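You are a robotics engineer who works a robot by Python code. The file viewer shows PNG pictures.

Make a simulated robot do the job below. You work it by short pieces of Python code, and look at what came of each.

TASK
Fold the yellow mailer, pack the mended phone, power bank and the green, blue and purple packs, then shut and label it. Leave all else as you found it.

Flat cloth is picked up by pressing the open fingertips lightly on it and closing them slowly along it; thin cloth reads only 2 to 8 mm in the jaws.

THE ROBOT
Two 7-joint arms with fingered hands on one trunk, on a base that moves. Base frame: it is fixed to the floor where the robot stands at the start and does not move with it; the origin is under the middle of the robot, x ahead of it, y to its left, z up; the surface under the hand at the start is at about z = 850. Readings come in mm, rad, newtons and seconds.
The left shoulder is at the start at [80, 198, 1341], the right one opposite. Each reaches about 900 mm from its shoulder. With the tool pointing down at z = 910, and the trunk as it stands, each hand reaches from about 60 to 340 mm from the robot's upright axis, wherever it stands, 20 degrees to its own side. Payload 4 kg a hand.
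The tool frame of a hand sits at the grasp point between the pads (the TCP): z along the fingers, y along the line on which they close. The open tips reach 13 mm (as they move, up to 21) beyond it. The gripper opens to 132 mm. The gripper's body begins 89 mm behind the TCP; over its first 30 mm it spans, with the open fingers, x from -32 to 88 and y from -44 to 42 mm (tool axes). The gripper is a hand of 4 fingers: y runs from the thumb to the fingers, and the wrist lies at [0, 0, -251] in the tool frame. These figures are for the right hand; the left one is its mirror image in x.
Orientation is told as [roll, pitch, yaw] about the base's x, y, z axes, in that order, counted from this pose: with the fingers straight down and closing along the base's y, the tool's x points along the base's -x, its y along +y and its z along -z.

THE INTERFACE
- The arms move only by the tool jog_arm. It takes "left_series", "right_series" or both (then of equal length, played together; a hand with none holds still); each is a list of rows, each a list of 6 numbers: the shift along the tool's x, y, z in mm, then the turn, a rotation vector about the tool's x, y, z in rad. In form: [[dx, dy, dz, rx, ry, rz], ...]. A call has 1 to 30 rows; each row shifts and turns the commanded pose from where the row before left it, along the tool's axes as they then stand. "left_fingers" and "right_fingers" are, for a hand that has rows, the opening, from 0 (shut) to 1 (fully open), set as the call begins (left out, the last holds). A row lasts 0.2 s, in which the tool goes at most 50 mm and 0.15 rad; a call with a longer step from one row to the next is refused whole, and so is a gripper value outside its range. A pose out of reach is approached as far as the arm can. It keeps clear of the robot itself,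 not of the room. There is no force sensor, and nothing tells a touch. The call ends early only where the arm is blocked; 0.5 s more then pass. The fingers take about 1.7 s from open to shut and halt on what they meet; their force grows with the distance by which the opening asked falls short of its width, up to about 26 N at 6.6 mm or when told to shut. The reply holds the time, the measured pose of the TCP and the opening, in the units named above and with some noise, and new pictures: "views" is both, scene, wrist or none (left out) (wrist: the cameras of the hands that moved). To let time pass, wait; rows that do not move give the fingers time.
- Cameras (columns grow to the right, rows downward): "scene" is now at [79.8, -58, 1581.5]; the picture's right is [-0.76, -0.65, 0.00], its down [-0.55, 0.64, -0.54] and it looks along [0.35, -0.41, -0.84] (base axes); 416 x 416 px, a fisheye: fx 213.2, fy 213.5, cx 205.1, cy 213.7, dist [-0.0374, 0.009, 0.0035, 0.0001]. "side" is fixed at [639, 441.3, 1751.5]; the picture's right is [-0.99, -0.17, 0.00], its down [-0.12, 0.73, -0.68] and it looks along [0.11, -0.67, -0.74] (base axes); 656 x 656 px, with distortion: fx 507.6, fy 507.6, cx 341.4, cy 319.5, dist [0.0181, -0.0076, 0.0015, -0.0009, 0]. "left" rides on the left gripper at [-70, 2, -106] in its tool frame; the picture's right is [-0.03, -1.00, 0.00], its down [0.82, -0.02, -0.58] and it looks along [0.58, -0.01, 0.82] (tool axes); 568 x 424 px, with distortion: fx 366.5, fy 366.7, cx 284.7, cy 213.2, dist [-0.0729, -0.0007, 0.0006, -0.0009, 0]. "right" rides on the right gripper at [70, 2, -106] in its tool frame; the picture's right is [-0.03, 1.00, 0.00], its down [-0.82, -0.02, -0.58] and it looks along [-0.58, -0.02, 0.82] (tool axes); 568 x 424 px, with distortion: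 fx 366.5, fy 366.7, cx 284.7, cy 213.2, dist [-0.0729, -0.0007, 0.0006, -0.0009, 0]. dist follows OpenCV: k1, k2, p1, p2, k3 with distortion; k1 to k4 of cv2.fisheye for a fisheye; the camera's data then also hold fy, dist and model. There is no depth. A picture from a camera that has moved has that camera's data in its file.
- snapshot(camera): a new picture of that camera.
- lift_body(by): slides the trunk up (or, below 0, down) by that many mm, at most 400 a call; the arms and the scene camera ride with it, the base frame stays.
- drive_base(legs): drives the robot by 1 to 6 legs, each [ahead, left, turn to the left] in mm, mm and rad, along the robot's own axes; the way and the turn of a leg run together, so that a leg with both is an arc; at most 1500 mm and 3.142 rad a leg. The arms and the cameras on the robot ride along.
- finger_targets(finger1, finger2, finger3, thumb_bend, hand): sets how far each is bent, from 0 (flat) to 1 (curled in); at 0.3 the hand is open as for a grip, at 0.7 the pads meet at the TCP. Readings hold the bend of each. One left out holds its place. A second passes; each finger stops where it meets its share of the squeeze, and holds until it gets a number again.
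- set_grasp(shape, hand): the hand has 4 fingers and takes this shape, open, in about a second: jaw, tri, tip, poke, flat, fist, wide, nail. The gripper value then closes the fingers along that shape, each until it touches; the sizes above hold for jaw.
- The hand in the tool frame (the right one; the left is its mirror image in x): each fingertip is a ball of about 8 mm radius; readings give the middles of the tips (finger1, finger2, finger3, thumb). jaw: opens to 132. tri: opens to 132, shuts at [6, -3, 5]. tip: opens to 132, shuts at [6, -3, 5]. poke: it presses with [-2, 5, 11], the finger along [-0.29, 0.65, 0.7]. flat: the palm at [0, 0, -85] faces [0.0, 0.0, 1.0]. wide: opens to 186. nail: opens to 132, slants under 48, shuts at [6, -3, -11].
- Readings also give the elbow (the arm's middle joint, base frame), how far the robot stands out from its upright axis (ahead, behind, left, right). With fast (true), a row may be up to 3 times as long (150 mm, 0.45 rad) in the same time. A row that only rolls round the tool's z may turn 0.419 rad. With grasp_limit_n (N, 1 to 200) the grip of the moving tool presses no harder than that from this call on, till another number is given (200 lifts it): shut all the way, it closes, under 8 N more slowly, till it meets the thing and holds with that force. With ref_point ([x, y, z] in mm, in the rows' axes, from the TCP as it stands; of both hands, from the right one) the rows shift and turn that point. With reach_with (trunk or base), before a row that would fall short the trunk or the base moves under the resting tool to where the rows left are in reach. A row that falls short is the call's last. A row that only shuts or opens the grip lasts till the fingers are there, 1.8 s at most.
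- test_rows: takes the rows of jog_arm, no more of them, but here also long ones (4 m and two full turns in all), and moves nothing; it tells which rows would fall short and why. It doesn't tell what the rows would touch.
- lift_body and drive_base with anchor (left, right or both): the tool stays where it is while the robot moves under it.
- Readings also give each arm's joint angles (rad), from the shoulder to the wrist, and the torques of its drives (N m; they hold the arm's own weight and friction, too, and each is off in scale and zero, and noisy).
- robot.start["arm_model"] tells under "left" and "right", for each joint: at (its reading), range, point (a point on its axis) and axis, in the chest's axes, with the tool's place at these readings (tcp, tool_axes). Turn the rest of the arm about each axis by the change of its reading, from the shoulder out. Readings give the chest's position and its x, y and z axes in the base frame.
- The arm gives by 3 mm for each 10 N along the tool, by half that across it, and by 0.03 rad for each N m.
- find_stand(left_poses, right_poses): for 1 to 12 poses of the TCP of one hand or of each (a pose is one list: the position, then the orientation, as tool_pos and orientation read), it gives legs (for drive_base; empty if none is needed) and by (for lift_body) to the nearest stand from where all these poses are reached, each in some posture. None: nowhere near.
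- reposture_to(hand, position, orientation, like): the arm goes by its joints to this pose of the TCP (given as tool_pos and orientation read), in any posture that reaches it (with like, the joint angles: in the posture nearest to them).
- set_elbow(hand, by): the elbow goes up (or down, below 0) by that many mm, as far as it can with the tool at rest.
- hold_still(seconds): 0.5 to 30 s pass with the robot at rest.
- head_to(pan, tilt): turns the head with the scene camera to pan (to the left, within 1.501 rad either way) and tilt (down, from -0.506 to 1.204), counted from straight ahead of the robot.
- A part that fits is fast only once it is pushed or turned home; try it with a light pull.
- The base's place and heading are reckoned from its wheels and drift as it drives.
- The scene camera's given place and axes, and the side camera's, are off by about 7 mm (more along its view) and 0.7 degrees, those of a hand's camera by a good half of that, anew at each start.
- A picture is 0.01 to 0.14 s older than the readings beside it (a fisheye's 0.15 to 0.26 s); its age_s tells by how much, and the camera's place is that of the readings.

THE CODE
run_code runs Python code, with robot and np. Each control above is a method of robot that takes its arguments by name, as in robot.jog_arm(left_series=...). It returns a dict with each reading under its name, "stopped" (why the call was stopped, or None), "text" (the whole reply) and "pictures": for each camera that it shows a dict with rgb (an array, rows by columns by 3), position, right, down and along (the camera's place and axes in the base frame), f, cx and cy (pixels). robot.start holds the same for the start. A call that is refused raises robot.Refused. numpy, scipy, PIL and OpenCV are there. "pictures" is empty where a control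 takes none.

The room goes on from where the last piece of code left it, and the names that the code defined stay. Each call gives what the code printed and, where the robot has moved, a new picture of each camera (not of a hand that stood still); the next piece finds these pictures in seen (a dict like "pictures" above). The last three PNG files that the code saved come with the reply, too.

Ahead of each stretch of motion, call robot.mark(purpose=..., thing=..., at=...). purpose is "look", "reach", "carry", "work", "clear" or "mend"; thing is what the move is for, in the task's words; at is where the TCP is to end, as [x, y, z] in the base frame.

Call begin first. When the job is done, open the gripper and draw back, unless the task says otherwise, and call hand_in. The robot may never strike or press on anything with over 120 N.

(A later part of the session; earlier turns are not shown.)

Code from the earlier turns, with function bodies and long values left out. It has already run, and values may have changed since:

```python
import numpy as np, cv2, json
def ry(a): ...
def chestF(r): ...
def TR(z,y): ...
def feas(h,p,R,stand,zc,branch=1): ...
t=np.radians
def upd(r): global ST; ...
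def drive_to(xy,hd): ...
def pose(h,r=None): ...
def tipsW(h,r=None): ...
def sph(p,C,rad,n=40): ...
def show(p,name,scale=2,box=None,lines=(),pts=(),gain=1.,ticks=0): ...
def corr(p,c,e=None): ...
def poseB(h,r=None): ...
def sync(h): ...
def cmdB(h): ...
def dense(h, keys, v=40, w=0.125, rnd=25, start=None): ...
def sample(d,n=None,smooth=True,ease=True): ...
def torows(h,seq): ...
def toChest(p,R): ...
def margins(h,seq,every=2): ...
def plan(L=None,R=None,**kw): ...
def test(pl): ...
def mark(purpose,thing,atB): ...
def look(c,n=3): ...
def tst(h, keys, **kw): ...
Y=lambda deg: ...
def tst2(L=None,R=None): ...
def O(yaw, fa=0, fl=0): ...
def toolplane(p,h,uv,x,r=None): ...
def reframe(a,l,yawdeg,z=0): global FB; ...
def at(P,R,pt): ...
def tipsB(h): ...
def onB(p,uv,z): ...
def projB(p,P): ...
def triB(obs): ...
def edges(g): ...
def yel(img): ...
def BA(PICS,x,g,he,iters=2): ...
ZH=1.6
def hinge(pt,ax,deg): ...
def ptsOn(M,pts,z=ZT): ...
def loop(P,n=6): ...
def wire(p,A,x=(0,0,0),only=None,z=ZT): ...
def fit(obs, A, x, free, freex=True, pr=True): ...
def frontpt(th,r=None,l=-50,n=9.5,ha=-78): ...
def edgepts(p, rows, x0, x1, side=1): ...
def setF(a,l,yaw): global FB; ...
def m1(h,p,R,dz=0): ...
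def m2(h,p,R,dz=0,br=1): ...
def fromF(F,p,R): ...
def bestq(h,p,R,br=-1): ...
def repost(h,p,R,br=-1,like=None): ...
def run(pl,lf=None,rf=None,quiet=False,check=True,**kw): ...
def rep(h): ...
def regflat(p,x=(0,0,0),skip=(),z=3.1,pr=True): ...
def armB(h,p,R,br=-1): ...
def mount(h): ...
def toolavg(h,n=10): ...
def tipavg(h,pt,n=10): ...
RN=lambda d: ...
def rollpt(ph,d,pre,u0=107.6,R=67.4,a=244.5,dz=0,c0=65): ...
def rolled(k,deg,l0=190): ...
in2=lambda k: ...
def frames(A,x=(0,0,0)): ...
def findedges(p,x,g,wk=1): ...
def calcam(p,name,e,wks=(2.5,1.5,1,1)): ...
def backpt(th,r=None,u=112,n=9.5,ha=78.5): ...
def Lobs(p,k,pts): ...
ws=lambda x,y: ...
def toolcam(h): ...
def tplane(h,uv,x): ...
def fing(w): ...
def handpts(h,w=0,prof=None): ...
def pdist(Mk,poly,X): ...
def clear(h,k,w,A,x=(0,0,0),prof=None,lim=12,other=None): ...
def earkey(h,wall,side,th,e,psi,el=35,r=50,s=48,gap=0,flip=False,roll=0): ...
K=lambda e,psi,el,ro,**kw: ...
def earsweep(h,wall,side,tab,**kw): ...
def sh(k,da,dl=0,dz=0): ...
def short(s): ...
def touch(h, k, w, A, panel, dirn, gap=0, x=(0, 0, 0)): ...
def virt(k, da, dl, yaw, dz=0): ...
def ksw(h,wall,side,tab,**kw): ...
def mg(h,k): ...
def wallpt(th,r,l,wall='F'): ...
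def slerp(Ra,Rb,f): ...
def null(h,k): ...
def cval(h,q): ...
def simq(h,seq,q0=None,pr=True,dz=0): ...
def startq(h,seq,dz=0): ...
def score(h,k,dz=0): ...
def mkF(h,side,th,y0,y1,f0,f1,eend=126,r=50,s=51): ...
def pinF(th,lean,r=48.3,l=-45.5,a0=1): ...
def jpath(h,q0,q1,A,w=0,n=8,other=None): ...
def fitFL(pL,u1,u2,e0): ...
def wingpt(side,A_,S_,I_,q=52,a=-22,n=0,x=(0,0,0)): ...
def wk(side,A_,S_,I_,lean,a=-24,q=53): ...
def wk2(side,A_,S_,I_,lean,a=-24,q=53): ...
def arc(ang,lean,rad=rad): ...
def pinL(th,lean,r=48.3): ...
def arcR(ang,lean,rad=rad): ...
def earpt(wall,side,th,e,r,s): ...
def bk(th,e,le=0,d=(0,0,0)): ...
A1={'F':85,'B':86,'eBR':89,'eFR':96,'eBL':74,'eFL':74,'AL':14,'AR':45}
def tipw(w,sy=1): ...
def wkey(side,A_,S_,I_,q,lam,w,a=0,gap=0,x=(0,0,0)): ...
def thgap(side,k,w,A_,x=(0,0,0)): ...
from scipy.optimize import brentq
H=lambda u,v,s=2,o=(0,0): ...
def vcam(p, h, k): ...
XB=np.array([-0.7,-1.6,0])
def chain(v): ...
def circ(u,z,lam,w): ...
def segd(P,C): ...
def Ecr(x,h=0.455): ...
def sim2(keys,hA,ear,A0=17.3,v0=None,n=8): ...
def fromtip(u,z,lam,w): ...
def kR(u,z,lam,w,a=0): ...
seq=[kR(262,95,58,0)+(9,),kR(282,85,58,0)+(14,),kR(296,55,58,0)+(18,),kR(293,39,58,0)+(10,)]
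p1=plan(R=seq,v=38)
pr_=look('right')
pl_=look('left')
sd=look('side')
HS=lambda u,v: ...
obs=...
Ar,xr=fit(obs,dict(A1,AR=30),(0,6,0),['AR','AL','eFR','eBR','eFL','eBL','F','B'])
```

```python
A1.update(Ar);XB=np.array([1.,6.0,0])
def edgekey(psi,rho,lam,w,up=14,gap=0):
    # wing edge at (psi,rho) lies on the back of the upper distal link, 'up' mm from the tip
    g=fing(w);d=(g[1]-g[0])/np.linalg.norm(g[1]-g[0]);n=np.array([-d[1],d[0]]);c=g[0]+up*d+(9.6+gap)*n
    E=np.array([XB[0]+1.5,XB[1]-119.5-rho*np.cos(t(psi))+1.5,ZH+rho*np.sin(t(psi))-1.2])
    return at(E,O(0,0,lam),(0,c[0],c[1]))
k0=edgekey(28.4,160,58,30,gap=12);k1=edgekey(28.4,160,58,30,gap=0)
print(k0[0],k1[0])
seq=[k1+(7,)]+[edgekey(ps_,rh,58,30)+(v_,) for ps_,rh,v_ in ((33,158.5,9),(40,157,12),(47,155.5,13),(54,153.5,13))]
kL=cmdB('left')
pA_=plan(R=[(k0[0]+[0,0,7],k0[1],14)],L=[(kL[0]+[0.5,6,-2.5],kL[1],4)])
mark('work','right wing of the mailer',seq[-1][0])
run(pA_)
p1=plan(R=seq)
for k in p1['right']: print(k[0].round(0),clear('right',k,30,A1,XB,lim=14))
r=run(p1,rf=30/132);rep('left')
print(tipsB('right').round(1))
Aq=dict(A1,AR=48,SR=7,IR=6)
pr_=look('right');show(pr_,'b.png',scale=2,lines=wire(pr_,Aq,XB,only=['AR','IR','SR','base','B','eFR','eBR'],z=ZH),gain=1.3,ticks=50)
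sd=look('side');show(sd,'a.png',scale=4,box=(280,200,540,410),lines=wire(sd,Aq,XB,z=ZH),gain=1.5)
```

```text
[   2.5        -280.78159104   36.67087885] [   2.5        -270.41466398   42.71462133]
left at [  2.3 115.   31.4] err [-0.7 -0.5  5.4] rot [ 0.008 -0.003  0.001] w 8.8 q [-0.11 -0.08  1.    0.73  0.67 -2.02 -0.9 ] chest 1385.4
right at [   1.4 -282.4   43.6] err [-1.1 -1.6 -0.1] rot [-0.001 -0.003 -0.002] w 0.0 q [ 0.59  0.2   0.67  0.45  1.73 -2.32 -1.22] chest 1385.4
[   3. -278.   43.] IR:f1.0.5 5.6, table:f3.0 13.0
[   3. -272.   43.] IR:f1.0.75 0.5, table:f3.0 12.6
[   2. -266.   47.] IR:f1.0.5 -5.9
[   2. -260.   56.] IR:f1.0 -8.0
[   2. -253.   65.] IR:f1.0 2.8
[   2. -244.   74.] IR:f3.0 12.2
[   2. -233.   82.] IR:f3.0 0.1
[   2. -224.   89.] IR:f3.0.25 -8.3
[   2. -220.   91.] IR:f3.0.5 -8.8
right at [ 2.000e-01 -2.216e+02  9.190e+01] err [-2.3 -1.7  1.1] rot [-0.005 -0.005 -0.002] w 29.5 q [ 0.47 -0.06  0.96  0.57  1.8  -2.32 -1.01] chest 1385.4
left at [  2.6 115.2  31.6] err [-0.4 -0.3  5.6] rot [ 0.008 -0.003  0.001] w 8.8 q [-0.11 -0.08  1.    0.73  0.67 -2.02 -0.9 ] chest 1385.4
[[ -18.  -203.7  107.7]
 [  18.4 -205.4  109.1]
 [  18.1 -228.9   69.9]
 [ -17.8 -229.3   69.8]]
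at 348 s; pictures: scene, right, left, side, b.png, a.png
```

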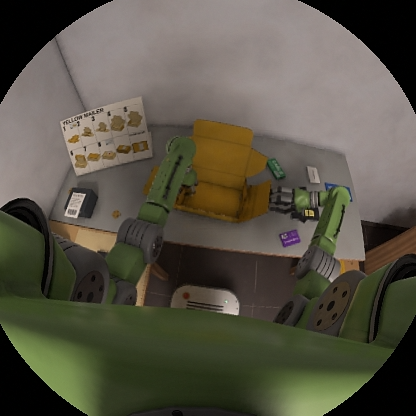

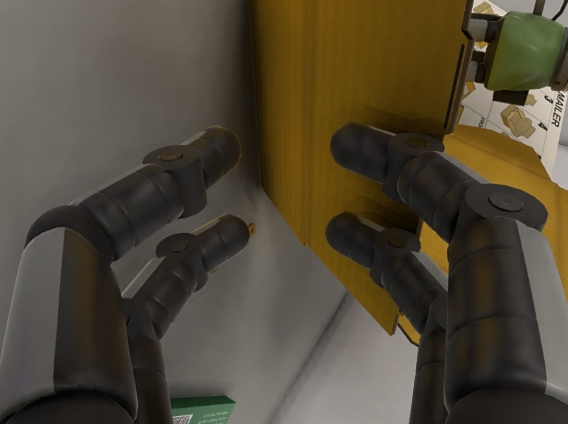

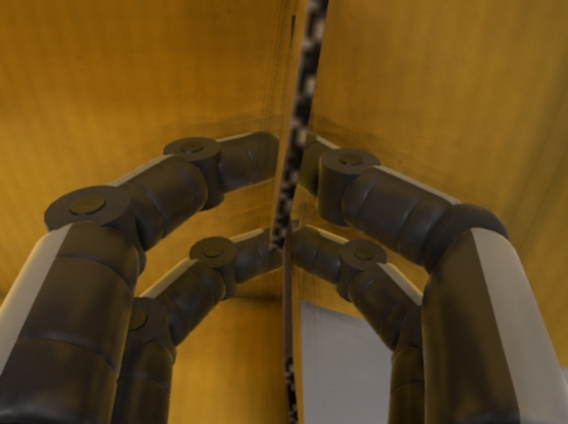

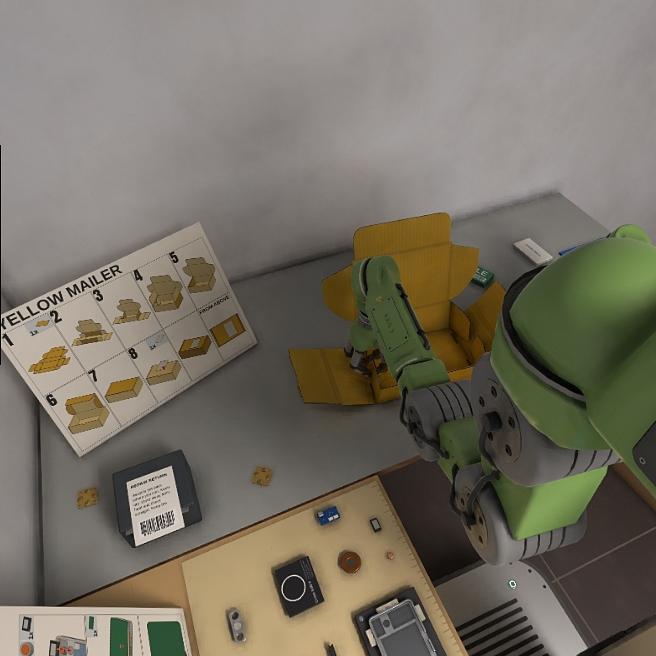

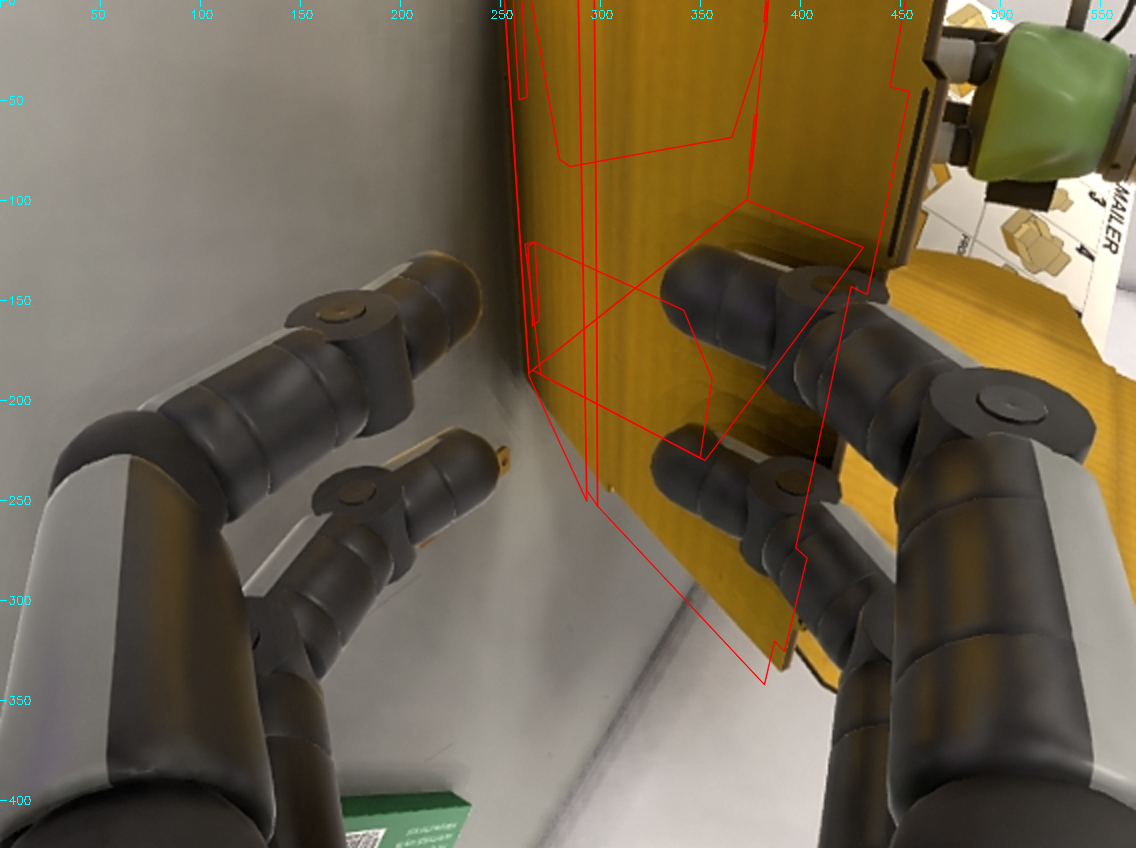

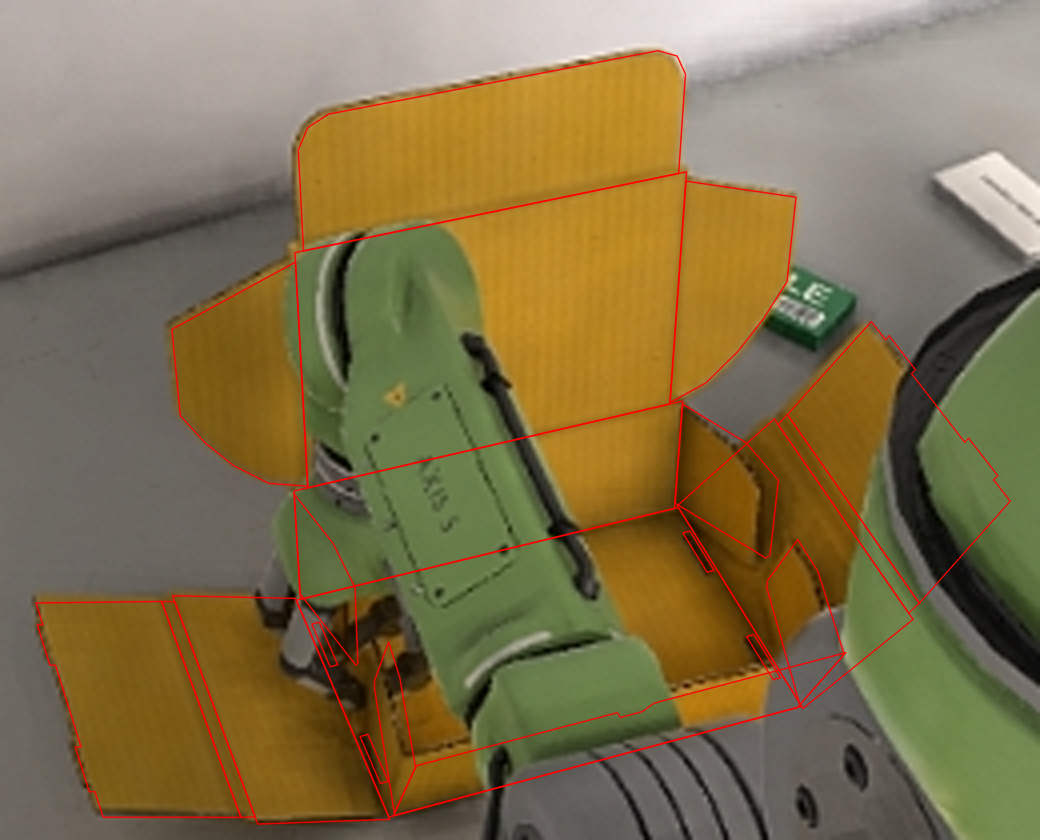

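```python
XB=np.array([1.5,6.5,0])
def kR(u,z,lam,w,a=0):
    U,Z,_,_=fromtip(u,z,lam,w);return (np.array([a+XB[0]+1.5,-U+XB[1]+1.5,Z-0.5]),O(0,0,lam))
print(cmdB('right')[0],kR(202,122,58,62)[0])
seq=[kR(183,129,58,62)+(14,),kR(160,137,58,62)+(12,),kR(136,140,57,62)+(6,)]
pR_=plan(R=seq)['right'];kL=cmdB('left')
n=len(pR_)+4;pR_=pR_+[pR_[-1]]*4
zs=np.interp(np.arange(n),[0,3,n-2,n-1],[kL[0][2],kL[0][2],8.5,8.0])
p1={'right':pR_,'left':[(np.array([kL[0][0],kL[0][1],z_]),kL[1]) for z_ in zs]};print(n,zs.round(1))
mark('work','right wing of the mailer',seq[-1][0])
r=run(p1,rf=62/132,lf=0,grasp_limit_n=6)
print(tipsB('right').round(1));print(tipsB('left').round(1),r['left_joint torques'])
Aq=dict(A1,AR=83,SR=5,IR=4,F=89,B=89,eFR=88,eBR=88,eFL=94,eBL=94)
pr_=look('right');show(pr_,'b.png',scale=2,lines=wire(pr_,Aq,XB,only=['AR','IR','SR','base','B'],z=ZH),gain=1.3,ticks=50)
pl_=look('left');show(pl_,'c.png',scale=2,lines=wire(pl_,Aq,XB,only=['eFL','eBL','base','B','F','AL'],z=ZH),gain=1.8,ticks=50)
sd=look('side');show(sd,'a.png',scale=4,box=(280,200,540,410),lines=wire(sd,Aq,XB,z=ZH),gain=1.5)
```

```text
[   2.5        -219.89592854   90.79885652] [   3.         -219.14796418   90.69024416]
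13 [26.  26.  26.  26.  23.8 21.6 19.4 17.2 15.1 12.9 10.7  8.5  8. ]
right at [   2.  -155.   109.9] err [-1.  -1.3  0.8] rot [-0.002 -0.005 -0.004] w 61.8 q [ 0.32 -0.19  1.05  0.7   1.74 -2.18 -0.95] chest 1385.5
left at [  2.8 115.   16. ] err [-0.2 -0.5  8. ] rot [ 0.008 -0.001 -0.002] w 9.3 q [-0.11 -0.06  0.96  0.72  0.64 -1.97 -0.92] chest 1385.5
[[ -16.2 -129.5  139.2]
 [  20.4 -130.   140.6]
 [  19.6 -171.1   74.6]
 [ -16.5 -172.3   74.6]]
[[-15.5 109.5  13.8]
 [ 21.3 110.2  13.5]
 [ 21.2 128.4  13.2]
 [-15.2 124.5  12. ]] [-2.03, 5.22, 8.47, 3.72, 0.49, 0.19, -0.06]
at 351 s; pictures: scene, right, left, side, b.png, c.png, a.png
```

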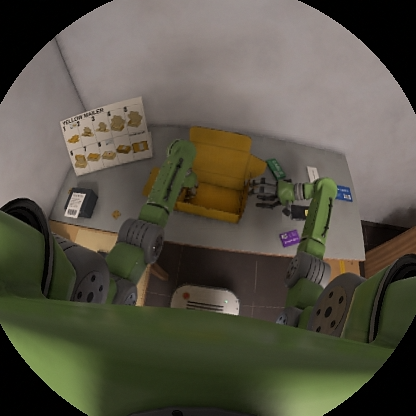

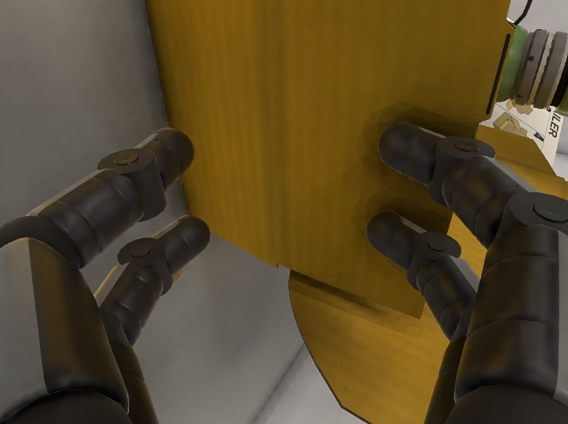

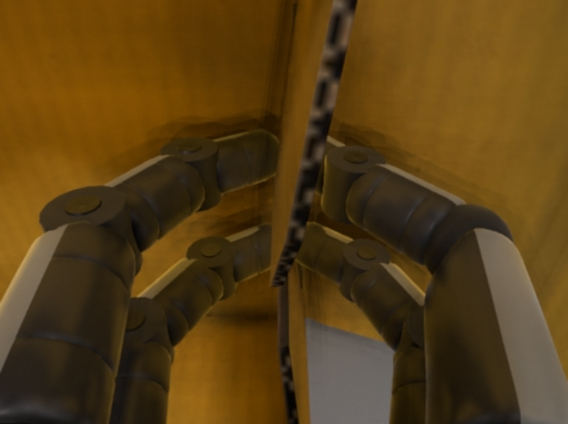

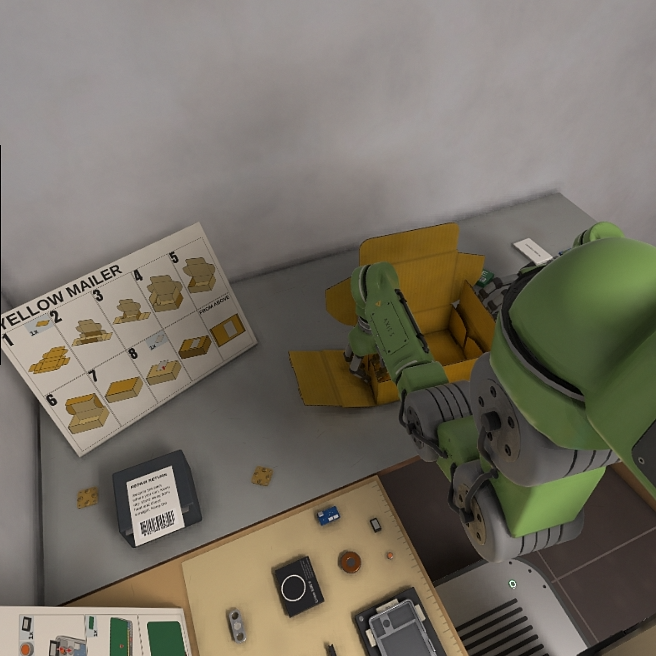

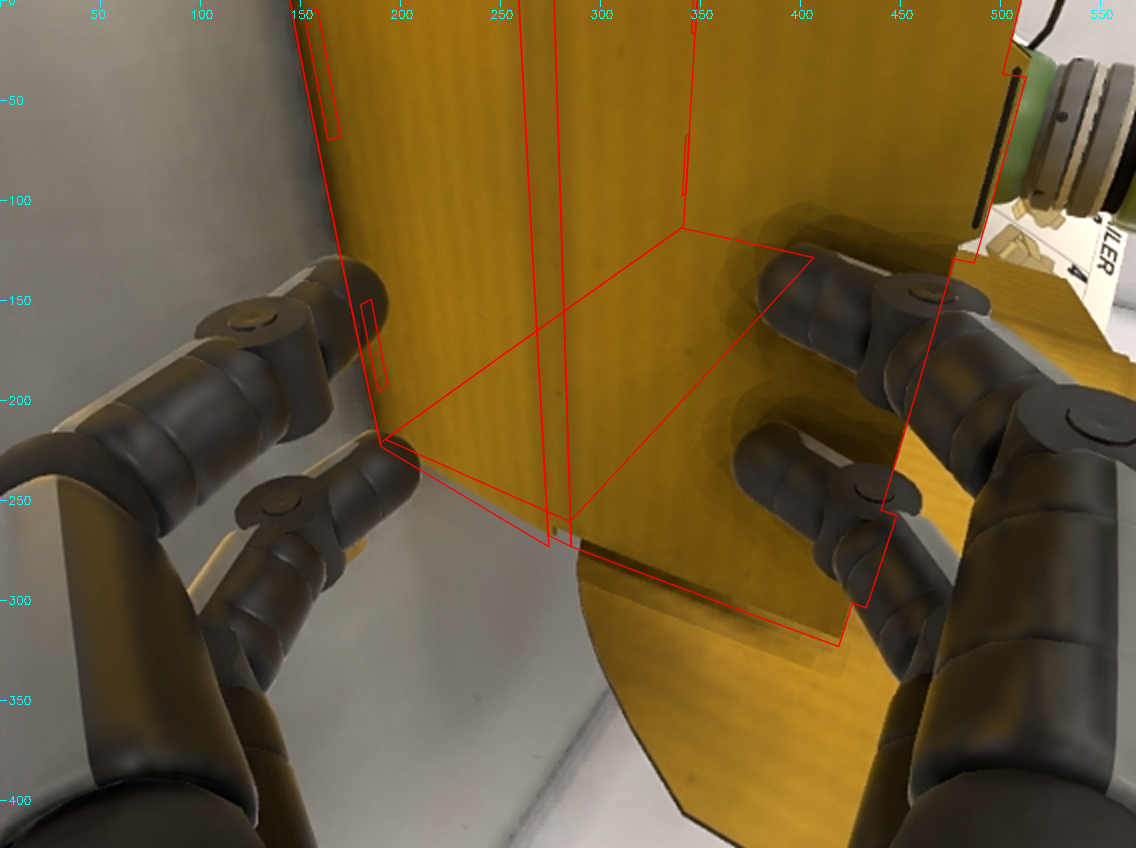

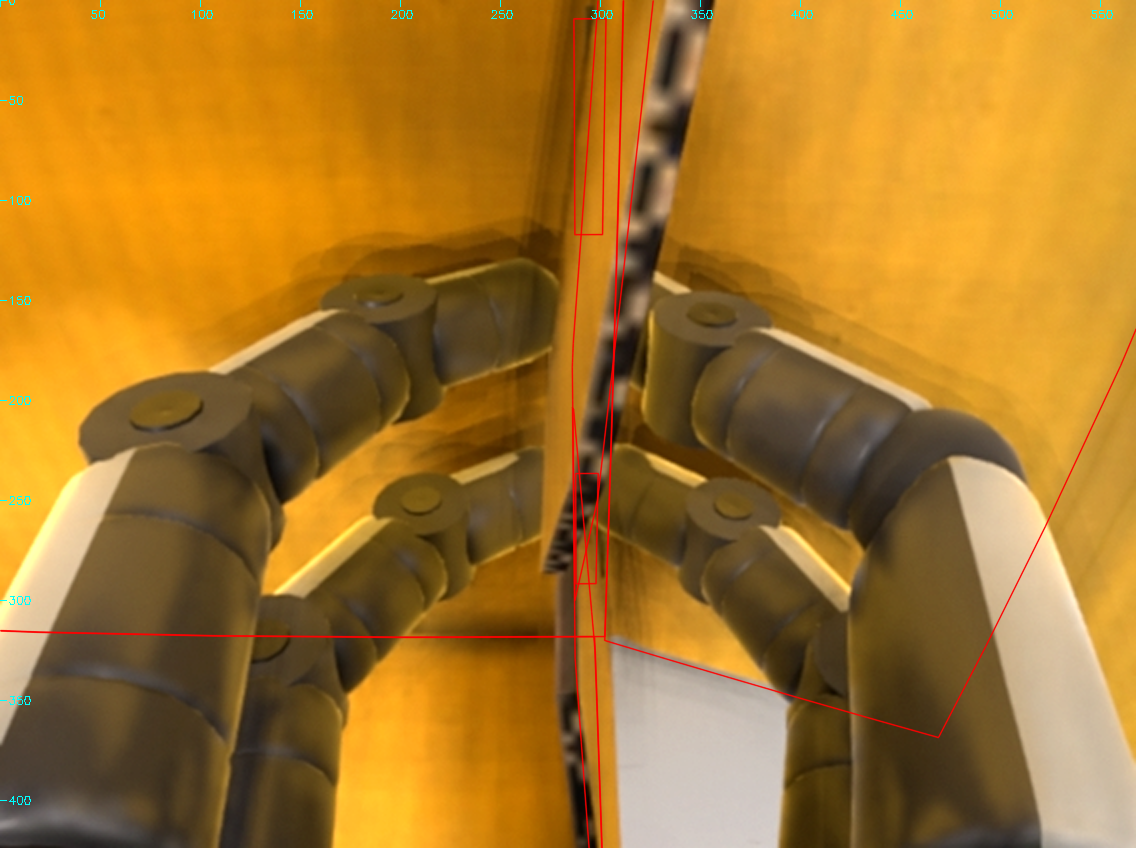

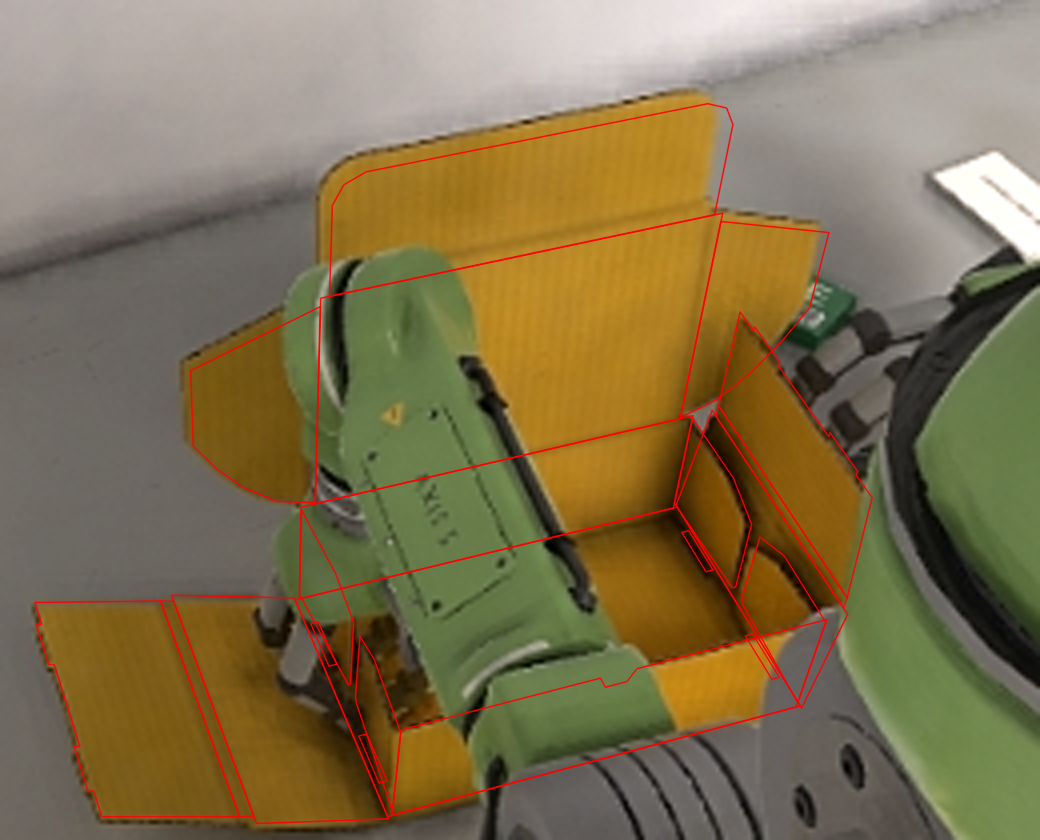

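```python
A1.update(F=89.5,B=87,eFR=88,eBR=88,eFL=96,eBL=96,AR=84,SR=5,IR=4);XB=np.array([0.,7.,0])
def wfold(A_,S_,I_,q,w,lam=None,side=-1,gap=0.5):
    if lam is None:
        f=lambda l:thgap(side,wkey(side,A_,S_,I_,q,l,w,x=XB),w,A_,XB)[0]-gap
        try: lam=brentq(f,-20,70)
        except: lam=0
    k=wkey(side,A_,S_,I_,q,lam,w,x=XB);print((A_,S_+I_),'lam %.0f'%lam,k[0].round(0),np.round(thgap(side,k,w,A_,XB),1))
    return (k[0]+[1.2,1.2*-side,-0.5],k[1])
seq=[wfold(89,13,11,52,62,56),wfold(89.5,24,21,51,62,53),wfold(89.5,34,29,50,62),wfold(89.5,42,36,49,62),wfold(89.5,49,43,48,62)]
p1=plan(R=seq,v=13,w=0.08);kL=cmdB('left');p1['left']=[kL]*len(p1['right'])
mark('work','right inner wall of the mailer',seq[-1][0])
r=run(p1,lf=0,grasp_limit_n=200)
print(tipsB('right').round(1))
Aq=dict(A1,AR=89.5,SR=49,IR=43,eFR=90,eBR=90)
pr_=look('right');show(pr_,'b.png',scale=2,lines=wire(pr_,Aq,XB,only=['AR','IR','SR','B'],z=ZH),gain=1.3,ticks=50)
sd=look('side');show(sd,'a.png',scale=6,box=(400,270,540,400),lines=wire(sd,Aq,XB+[1.5,0,0],z=ZH),gain=1.5)
```

```text
(89, 24) lam 56 [   0. -127.  109.] [21.5 73. ]
(89.5, 45) lam 53 [   0. -109.  101.] [ 6.  66.4]
(89.5, 63) lam 47 [  0. -99.  92.] [ 0.5 59.8]
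(89.5, 78) lam 40 [  0. -96.  84.] [ 0.5 54.6]
(89.5, 92) lam 36 [  0. -94.  73.] [ 0.5 46.2]
right at [ -0.4 -94.   72.8] err [-1.6 -1.4 -0.1] rot [ 0.006 -0.004 -0.001] w 62.4 q [ 0.03 -0.25  1.07  0.84  1.27 -1.96 -0.83] chest 1386.8
left at [  3.6 116.7  14.5] err [0.6 1.2 6.5] rot [ 0.009 -0.001 -0.002] w 9.6 q [-0.12 -0.06  0.95  0.72  0.64 -1.97 -0.92] chest 1386.8
[[ -18.6  -59.8   91.3]
 [  17.8  -59.    93. ]
 [  17.2 -121.5   45.4]
 [ -18.9 -122.6   45.8]]
at 353 s; pictures: scene, right, side, b.png, a.png
```

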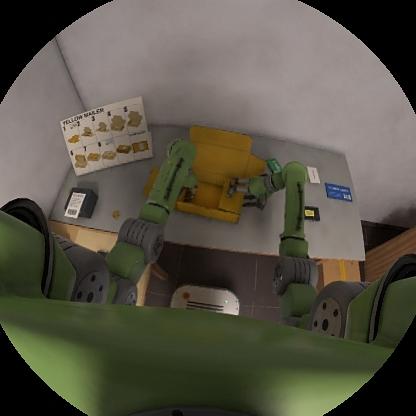

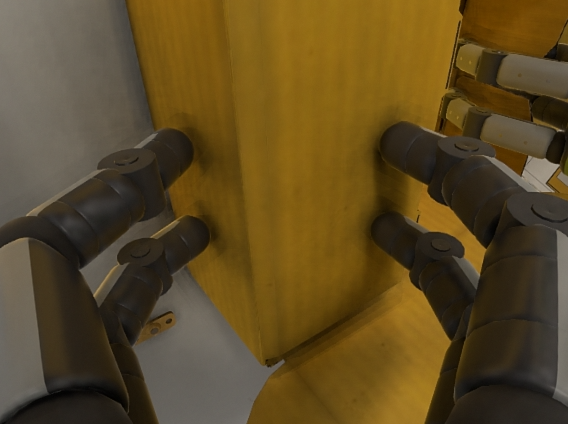

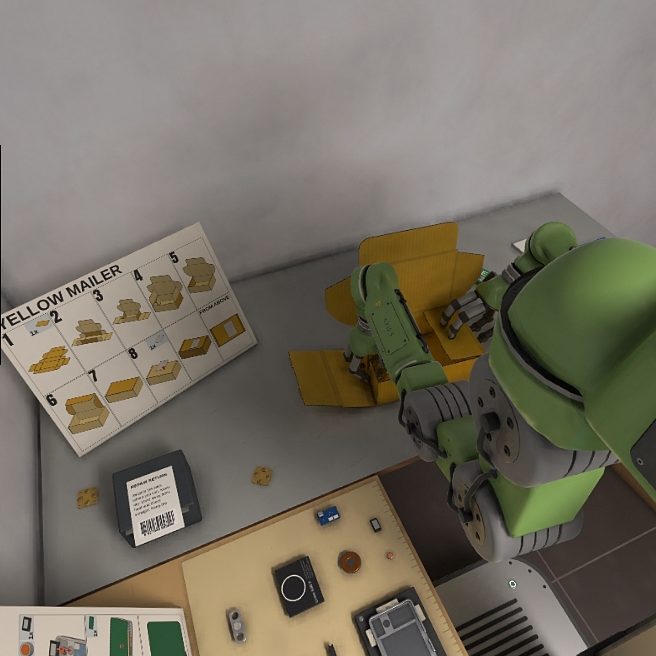

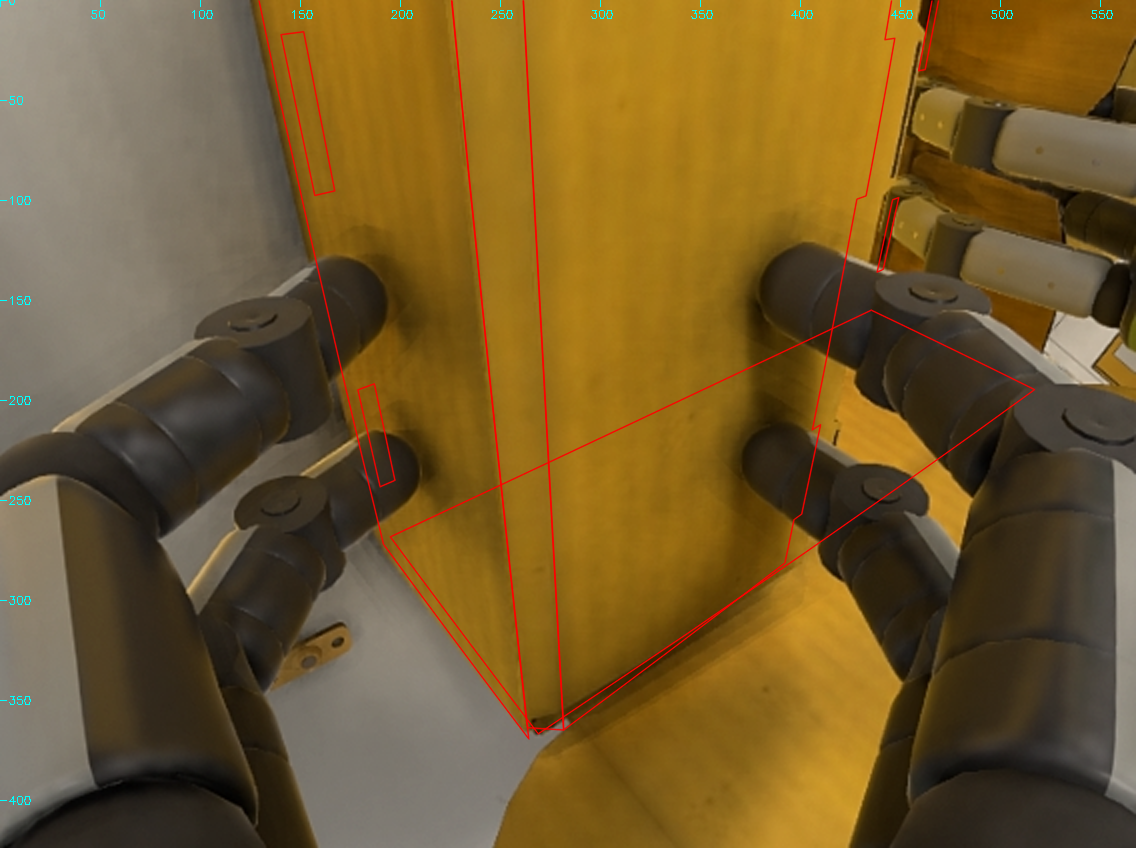

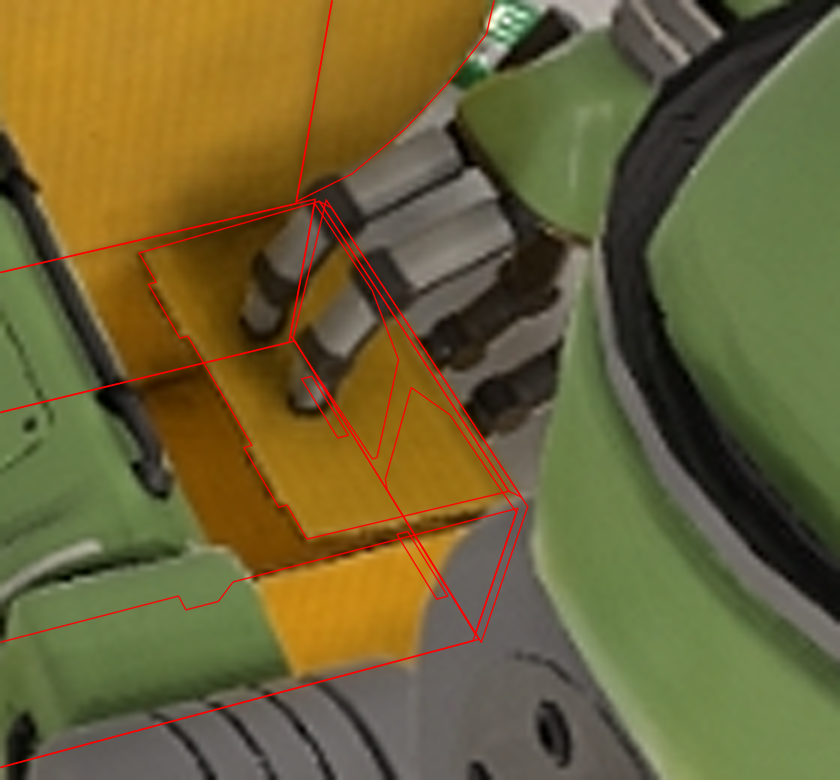

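```python
seq=[wfold(89.5,56,50,47,55),wfold(89.5,65,59,45.5,46)]
mark('work','right inner wall of the mailer',seq[-1][0])
r=run(plan(R=seq,v=8,w=0.07),rf=46/132);rep('left')
print(tipsB('right').round(1),r['right_joint torques'])
Aq=dict(A1,AR=89.5,SR=65,IR=59,eFR=90,eBR=90)
pr_=look('right');show(pr_,'b.png',scale=2,lines=wire(pr_,Aq,XB,only=['AR','IR','SR','B'],z=ZH),gain=1.3,ticks=50)
sd=look('side');show(sd,'a.png',scale=6,box=(400,270,540,400),lines=wire(sd,Aq,XB+[1.5,0,0],z=ZH),gain=1.5)
```

```text
(89.5, 106) lam 27 [  0. -93.  68.] [ 0.5 47.2]
(89.5, 124) lam 0 [  0. -94.  70.] [ 3.  65.3]
right at [  0.2 -91.9  71.2] err [-1.   1.   1.4] rot [-0.001  0.002 -0.002] w 44.3 q [-0.31 -0.12  1.12  0.73  0.75 -2.15 -0.42] chest 1385.7
left at [  3.6 116.7  14.7] err [0.6 1.2 6.7] rot [ 0.008  0.001 -0.002] w 9.7 q [-0.12 -0.06  0.95  0.72  0.64 -1.97 -0.92] chest 1385.7
[[ -17.5  -60.1   64.9]
 [  18.5  -61.6   66.2]
 [  17.8 -122.3   66.4]
 [ -17.6 -122.7   65.2]] [1.1, 11.77, 10.62, 3.97, -0.04, -0.31, 0.13]
at 356 s; pictures: scene, right, side, b.png, a.png
```

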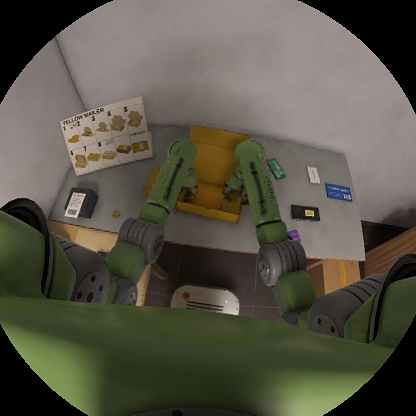

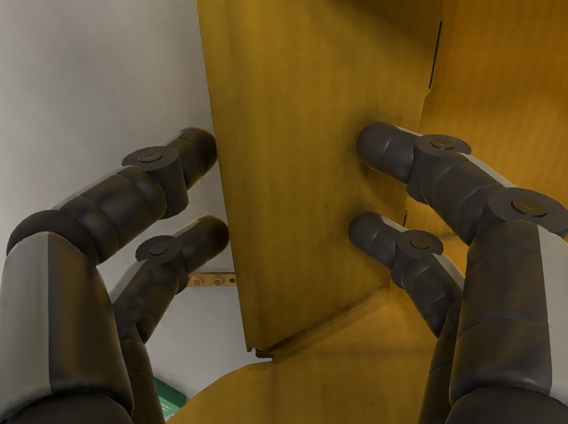

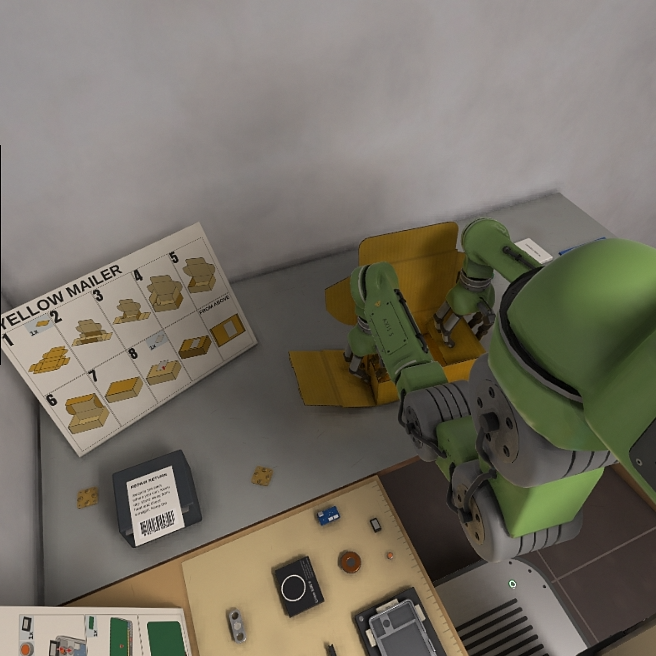

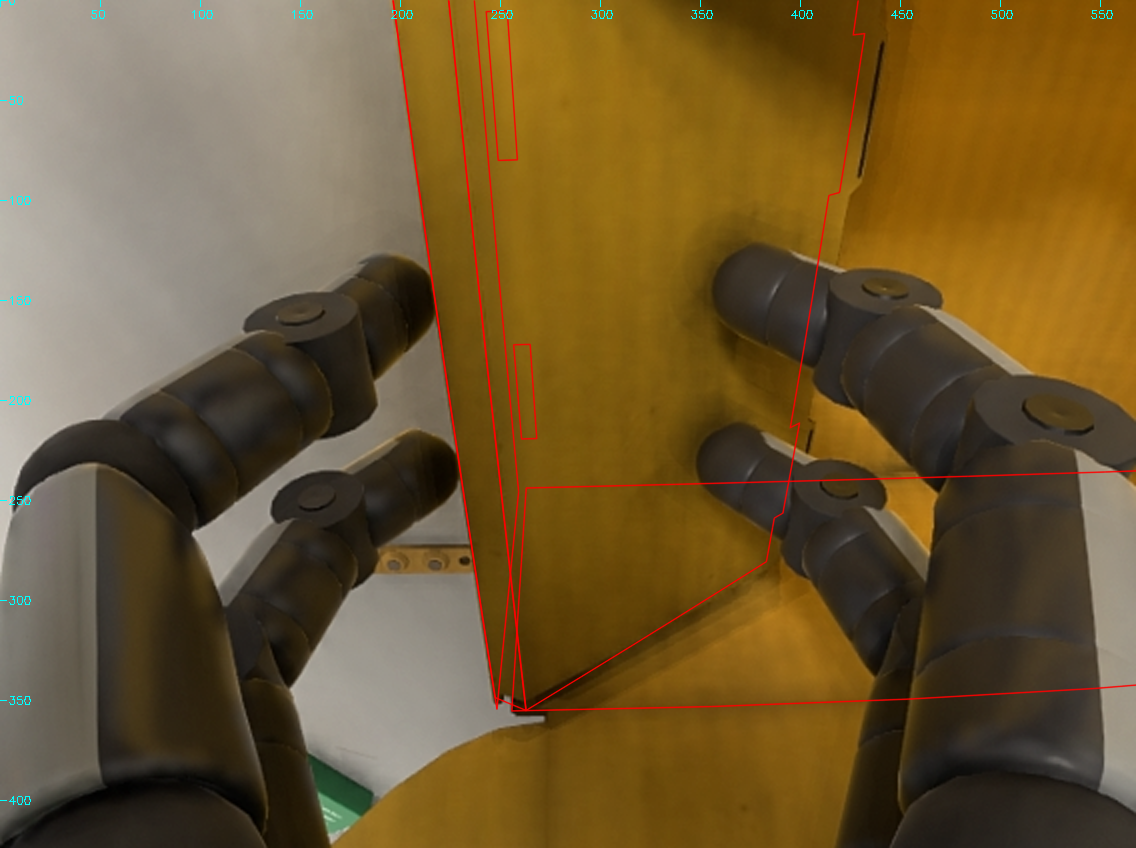

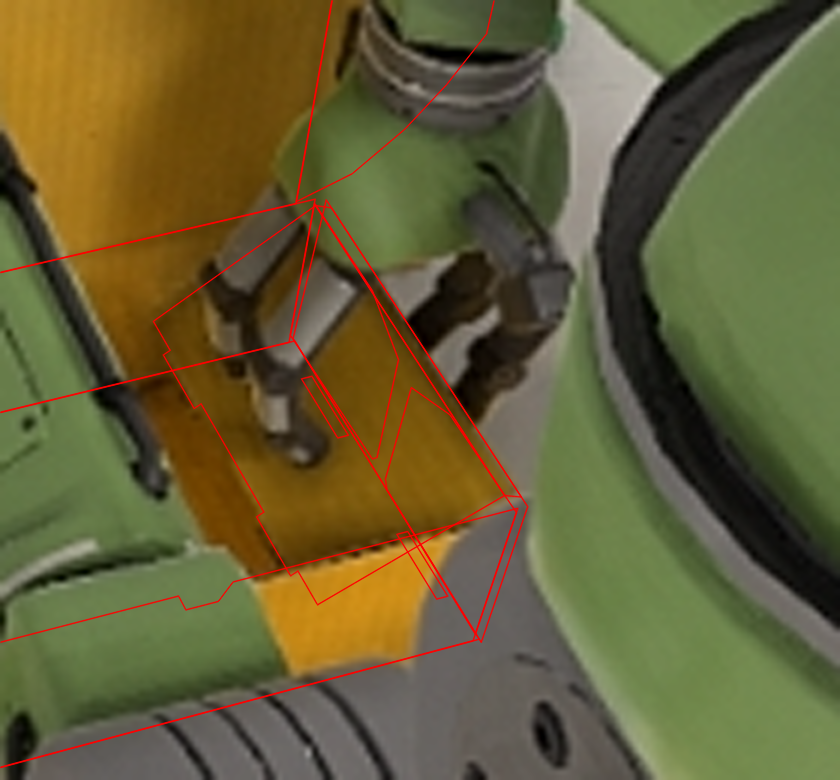

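```python
def wv(A_,S_,I_,q,side=-1,gap=0.5):
    w=brentq(lambda w:thgap(side,wkey(side,A_,S_,I_,q,0,w,x=XB),w,A_,XB)[0]-gap,0,100)
    k=wkey(side,A_,S_,I_,q,0,w,x=XB);print((A_,S_+I_),'w %.0f'%w,k[0].round(1))
    return (k[0]+[1.0,0,-1],k[1]),w
k1,w1=wv(90,76,70,45);k2,w2=wv(90,84,81,44.5);k3,w3=wv(90,90,92,44)
mark('work','right inner wall of the mailer',k2[0])
r=run(plan(R=[k1],v=8),rf=w1/132)
print(tipsB('right').round(1),r['right_joint torques'])
r=run(plan(R=[k2],v=7),rf=w2/132);rep('left')
print(tipsB('right').round(1),r['right_joint torques'])
Aq=dict(A1,AR=90,SR=84,IR=81,eFR=90,eBR=90)
pr_=look('right');show(pr_,'b.png',scale=2,lines=wire(pr_,Aq,XB,only=['AR','IR','SR','B'],z=ZH),gain=1.6,ticks=50)
sd=look('side');show(sd,'a.png',scale=6,box=(400,270,540,400),lines=wire(sd,Aq,XB+[1.5,0,0],z=ZH),gain=1.5)
```

```text
(90, 146) w 35 [  0.  -97.1  54. ]
(90, 165) w 22 [   0.  -103.2   44.4]
(90, 182) w 10 [   0.  -109.5   39.8]
right at [  -0.3 -101.    54.2] err [-1.3 -3.9  1.2] rot [-0.01  -0.001 -0.004] w 29.8 q [-0.3  -0.12  1.08  0.74  0.71 -2.11 -0.46] chest 1385.1
[[ -18.   -81.6   50.5]
 [  17.7  -82.6   51.4]
 [  17.8 -120.4   51.3]
 [ -18.5 -120.3   50.8]] [-1.87, 10.06, 10.18, 3.96, 1.61, 0.93, 0.08]
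right at [-1.000e-01 -1.071e+02  4.800e+01] err [-1.1 -4.   4.6] rot [-0.01  -0.003 -0.004] w 21.2 q [-0.29 -0.12  1.06  0.74  0.7  -2.09 -0.48] chest 1385.0
left at [  1.6 116.8  15.8] err [-1.4  1.3  7.8] rot [ 0.008  0.001 -0.002] w 9.9 q [-0.11 -0.05  0.95  0.71  0.64 -1.97 -0.92] chest 1385.0
[[ -18.4  -97.8   46.8]
 [  18.3  -97.4   47.2]
 [  17.5 -119.8   46.6]
 [ -17.8 -119.4   45.3]] [-1.76, 10.69, 9.66, 3.25, 1.24, 0.77, 0.05]
at 358 s; pictures: scene, right, side, b.png, a.png
```

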